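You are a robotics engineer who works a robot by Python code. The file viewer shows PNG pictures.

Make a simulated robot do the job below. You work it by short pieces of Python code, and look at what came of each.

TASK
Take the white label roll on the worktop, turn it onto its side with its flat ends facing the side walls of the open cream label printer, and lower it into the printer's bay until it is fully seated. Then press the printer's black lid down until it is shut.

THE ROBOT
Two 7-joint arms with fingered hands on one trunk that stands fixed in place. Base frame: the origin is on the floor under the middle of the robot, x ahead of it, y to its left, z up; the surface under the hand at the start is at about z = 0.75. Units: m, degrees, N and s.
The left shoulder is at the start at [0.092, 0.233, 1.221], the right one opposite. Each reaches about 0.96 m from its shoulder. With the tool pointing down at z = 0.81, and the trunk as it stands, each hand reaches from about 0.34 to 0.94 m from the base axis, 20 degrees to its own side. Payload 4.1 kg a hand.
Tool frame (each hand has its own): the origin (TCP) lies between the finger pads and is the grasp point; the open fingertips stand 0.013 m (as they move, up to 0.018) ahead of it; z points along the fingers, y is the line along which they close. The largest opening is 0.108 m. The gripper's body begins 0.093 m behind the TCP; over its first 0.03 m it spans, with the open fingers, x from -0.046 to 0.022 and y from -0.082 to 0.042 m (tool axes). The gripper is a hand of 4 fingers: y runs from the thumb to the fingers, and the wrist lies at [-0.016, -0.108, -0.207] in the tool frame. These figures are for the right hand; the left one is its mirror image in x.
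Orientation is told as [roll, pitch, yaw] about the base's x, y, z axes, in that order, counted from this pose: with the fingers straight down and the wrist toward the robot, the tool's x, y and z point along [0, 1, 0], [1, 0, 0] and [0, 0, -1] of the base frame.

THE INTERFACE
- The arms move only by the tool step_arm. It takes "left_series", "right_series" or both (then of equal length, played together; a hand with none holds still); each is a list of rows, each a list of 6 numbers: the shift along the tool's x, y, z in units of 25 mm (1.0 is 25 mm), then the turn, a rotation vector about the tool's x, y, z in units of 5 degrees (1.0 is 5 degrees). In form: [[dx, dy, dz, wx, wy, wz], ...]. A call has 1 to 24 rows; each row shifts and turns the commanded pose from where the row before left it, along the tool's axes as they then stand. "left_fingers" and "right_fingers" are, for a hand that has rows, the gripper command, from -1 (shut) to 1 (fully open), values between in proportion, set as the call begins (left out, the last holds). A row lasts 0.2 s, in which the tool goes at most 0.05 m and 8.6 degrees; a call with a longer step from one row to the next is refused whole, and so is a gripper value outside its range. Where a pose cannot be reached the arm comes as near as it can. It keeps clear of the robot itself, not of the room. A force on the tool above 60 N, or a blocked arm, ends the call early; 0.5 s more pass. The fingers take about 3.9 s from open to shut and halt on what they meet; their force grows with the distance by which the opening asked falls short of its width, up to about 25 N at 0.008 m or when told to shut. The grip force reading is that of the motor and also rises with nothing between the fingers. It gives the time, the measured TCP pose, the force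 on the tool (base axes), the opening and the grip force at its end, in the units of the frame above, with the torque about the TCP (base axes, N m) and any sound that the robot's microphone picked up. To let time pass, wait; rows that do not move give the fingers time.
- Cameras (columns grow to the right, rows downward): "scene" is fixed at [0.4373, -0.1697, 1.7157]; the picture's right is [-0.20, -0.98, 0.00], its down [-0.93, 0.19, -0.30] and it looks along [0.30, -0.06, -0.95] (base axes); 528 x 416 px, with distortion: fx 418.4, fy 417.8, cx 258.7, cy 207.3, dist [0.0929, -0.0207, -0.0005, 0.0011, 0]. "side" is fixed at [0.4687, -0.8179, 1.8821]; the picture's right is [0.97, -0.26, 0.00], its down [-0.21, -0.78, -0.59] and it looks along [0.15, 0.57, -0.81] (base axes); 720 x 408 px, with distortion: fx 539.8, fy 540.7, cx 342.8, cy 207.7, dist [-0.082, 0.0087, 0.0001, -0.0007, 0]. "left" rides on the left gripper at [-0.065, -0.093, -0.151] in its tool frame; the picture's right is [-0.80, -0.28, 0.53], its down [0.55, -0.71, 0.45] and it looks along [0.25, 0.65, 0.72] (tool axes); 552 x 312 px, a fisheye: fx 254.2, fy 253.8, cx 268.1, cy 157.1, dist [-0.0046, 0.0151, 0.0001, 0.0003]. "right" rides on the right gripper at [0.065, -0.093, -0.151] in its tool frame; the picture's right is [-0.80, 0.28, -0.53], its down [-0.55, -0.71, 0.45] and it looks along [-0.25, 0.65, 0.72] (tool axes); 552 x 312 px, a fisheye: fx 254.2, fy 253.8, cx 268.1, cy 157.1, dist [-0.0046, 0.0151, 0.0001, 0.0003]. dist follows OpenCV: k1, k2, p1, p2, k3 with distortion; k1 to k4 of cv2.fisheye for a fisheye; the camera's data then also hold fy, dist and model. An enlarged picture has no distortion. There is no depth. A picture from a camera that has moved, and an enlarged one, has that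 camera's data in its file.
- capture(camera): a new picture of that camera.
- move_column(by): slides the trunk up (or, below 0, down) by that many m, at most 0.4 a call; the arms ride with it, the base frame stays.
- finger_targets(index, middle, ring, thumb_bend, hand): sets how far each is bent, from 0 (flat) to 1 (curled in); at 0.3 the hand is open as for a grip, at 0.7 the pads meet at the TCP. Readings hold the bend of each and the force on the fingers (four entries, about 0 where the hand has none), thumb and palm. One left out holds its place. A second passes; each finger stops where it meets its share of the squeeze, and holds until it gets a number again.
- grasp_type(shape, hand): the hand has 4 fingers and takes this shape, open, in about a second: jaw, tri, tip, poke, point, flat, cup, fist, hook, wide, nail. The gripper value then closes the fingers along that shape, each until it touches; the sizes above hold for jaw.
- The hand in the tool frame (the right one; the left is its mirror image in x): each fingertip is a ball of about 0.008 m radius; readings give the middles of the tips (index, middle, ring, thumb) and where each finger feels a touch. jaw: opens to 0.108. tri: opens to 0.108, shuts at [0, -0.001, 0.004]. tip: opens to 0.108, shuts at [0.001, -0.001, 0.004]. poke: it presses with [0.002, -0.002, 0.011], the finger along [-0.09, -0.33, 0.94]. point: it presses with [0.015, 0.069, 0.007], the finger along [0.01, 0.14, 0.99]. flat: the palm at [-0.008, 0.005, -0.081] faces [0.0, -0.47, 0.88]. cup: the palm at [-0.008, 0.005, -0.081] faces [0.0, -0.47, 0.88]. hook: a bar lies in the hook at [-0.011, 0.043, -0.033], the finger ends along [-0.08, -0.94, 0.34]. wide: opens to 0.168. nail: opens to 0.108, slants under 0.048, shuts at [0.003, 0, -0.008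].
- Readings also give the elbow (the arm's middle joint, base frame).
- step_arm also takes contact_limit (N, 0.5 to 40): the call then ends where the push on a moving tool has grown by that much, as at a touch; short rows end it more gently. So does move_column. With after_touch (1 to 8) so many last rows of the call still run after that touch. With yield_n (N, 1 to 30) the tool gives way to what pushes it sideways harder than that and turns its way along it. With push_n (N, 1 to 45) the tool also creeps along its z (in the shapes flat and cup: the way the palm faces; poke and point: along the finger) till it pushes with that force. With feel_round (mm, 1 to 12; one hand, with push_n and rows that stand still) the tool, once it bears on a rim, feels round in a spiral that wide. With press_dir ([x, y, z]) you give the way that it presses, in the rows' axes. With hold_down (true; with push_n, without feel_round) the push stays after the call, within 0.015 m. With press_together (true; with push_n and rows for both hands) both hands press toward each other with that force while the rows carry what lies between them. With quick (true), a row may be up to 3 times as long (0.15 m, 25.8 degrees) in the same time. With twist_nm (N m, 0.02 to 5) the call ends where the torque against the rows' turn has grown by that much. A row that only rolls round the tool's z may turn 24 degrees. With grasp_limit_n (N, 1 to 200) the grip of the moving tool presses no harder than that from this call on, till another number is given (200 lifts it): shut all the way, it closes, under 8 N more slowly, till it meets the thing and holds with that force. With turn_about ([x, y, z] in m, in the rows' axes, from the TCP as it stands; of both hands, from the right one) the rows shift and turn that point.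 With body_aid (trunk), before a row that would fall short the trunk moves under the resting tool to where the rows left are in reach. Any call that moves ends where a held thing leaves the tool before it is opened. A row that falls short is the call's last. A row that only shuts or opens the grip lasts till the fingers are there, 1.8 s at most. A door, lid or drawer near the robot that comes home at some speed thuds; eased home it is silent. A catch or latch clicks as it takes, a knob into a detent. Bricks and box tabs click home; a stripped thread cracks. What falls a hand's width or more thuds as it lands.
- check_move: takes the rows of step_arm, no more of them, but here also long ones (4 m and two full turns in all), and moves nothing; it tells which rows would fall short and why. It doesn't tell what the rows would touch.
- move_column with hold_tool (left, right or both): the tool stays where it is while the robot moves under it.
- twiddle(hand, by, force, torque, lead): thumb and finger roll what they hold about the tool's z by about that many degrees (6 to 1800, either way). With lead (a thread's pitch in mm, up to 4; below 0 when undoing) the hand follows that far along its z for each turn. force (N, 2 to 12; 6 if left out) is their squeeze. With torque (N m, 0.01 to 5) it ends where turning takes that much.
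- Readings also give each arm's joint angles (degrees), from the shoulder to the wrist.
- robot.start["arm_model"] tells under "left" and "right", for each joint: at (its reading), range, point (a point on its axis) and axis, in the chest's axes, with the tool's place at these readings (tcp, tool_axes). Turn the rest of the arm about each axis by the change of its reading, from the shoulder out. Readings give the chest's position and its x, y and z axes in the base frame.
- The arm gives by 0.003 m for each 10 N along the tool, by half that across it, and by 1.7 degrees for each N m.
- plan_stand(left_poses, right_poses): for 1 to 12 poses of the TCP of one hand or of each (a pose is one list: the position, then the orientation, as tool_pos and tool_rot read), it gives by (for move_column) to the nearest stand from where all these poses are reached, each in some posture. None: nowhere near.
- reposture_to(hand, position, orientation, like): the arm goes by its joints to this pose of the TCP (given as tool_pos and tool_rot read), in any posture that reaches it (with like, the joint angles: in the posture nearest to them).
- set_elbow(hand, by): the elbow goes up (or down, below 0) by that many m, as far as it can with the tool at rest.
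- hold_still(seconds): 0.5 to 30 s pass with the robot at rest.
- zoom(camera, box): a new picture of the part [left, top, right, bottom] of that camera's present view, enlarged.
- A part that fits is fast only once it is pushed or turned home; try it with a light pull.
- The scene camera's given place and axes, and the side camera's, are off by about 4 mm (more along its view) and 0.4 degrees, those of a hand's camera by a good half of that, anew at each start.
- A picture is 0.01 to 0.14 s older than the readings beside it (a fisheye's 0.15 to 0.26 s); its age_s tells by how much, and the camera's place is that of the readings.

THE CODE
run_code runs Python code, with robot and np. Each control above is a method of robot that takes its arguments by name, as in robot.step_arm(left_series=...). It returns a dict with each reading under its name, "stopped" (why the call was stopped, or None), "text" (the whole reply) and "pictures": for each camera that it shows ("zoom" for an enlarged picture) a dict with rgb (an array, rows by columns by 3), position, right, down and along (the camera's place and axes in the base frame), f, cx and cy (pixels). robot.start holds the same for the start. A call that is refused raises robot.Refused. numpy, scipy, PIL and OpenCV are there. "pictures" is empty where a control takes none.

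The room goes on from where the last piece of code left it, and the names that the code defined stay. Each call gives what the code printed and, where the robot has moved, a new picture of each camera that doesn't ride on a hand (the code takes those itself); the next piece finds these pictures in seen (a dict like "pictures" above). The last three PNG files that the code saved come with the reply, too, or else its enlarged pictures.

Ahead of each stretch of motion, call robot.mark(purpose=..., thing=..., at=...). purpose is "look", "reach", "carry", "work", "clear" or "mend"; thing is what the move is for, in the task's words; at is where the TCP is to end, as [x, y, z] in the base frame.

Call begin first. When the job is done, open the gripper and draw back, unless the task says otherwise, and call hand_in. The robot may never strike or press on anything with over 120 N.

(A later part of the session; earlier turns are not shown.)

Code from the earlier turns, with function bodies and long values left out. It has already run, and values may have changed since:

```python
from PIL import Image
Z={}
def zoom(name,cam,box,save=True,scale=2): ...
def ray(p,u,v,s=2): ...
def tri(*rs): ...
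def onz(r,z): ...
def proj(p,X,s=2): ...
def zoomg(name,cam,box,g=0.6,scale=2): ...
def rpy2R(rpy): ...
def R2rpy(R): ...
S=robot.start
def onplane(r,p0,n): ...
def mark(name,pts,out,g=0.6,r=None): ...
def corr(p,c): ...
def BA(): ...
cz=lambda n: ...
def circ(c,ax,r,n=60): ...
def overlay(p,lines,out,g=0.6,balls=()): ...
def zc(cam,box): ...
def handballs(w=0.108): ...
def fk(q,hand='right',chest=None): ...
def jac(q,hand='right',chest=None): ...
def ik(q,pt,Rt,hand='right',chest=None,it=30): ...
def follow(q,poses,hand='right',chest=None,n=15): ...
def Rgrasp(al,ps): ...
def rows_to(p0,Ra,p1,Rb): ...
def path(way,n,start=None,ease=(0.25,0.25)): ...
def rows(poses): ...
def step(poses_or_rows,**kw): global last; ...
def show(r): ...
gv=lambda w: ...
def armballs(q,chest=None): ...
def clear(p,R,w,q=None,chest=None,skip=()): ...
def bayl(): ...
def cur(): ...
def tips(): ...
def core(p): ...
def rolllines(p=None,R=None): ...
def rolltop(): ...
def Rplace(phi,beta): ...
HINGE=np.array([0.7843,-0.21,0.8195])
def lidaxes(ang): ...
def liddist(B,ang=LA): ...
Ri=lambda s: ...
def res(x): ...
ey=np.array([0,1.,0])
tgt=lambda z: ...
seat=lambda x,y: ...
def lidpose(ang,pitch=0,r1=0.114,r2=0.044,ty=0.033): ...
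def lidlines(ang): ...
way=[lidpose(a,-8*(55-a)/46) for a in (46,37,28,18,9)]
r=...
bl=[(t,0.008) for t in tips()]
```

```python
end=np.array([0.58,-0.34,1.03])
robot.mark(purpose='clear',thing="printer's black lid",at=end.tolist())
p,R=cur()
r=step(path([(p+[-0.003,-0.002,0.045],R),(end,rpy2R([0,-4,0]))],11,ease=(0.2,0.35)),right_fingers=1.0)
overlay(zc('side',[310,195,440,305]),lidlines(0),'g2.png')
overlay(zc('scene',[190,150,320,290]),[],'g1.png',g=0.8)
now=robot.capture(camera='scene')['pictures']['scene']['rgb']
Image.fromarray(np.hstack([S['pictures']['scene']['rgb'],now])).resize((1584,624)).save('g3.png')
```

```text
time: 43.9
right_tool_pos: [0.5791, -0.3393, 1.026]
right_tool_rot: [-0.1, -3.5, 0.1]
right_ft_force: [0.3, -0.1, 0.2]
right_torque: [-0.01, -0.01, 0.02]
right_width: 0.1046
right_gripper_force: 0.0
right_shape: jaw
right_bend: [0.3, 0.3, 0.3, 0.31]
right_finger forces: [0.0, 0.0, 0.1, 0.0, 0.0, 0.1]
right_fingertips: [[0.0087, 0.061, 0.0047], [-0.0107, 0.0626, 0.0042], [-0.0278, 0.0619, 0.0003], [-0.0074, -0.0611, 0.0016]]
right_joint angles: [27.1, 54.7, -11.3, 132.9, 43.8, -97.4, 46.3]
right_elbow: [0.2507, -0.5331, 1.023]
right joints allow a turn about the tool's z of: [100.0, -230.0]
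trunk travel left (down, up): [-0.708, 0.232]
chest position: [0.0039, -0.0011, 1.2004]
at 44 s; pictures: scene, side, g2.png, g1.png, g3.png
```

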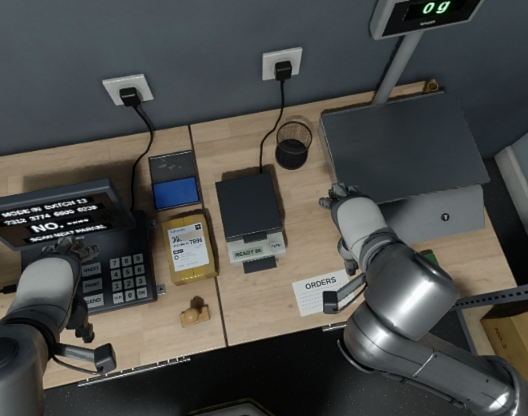

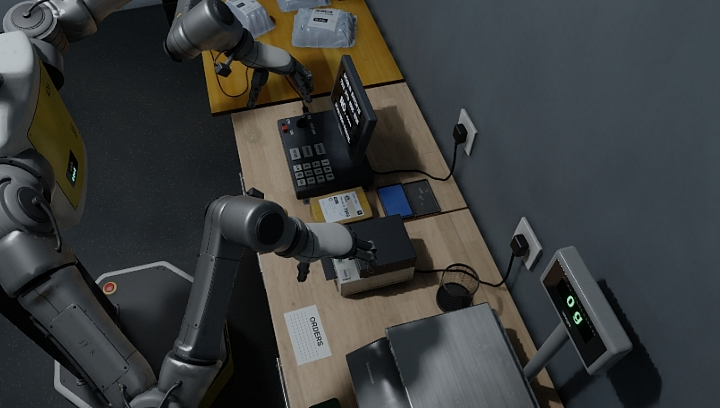

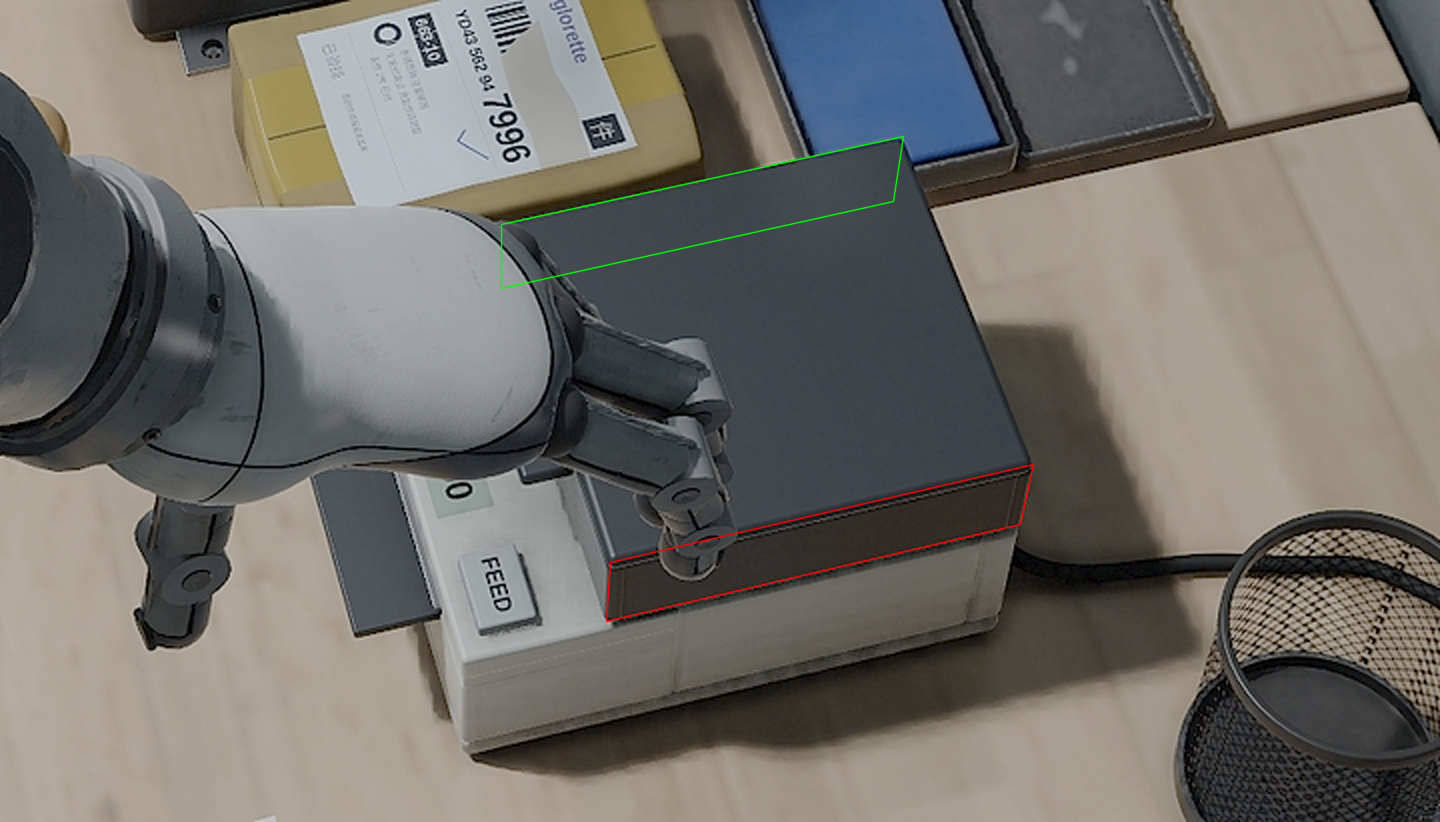

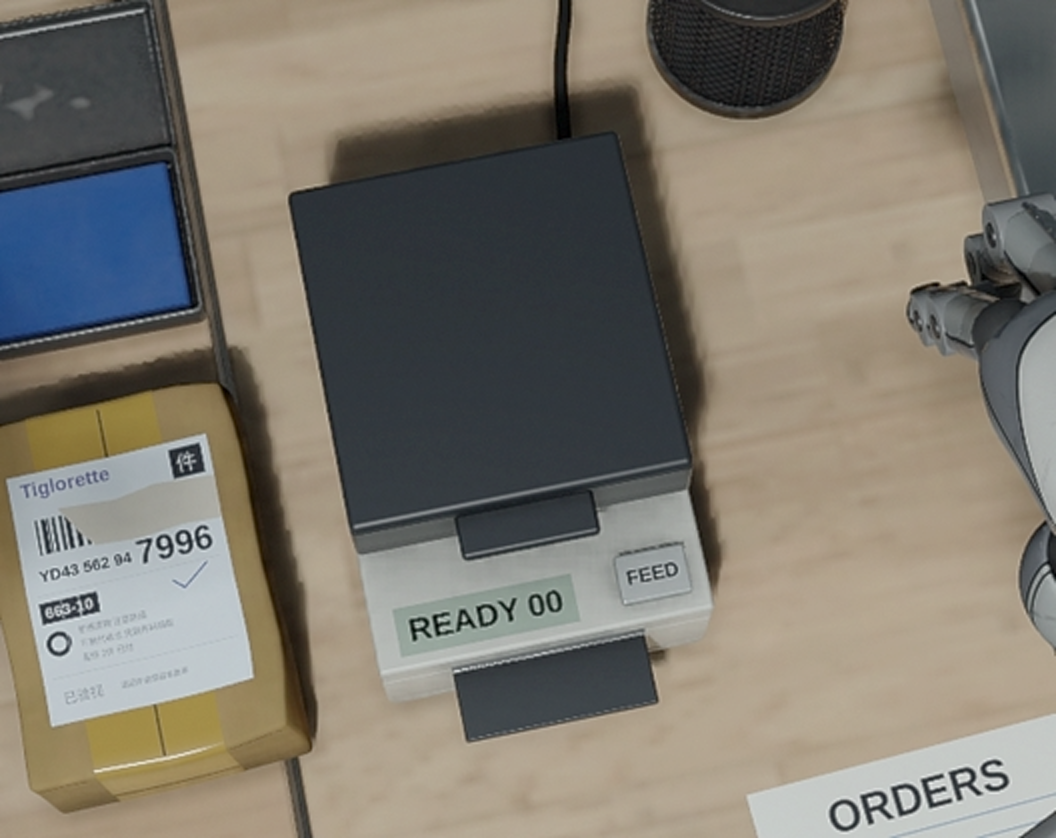

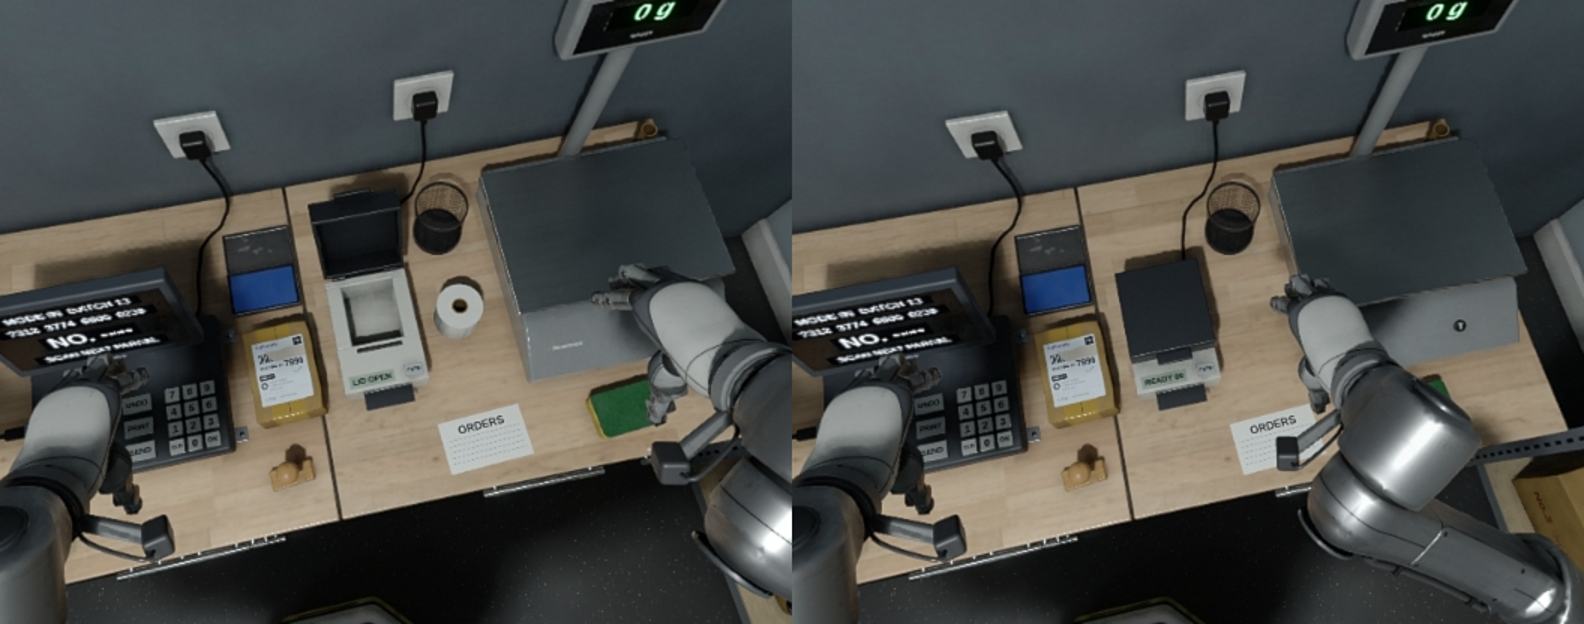

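Request:
hand_in()

```text
Handed in.
```

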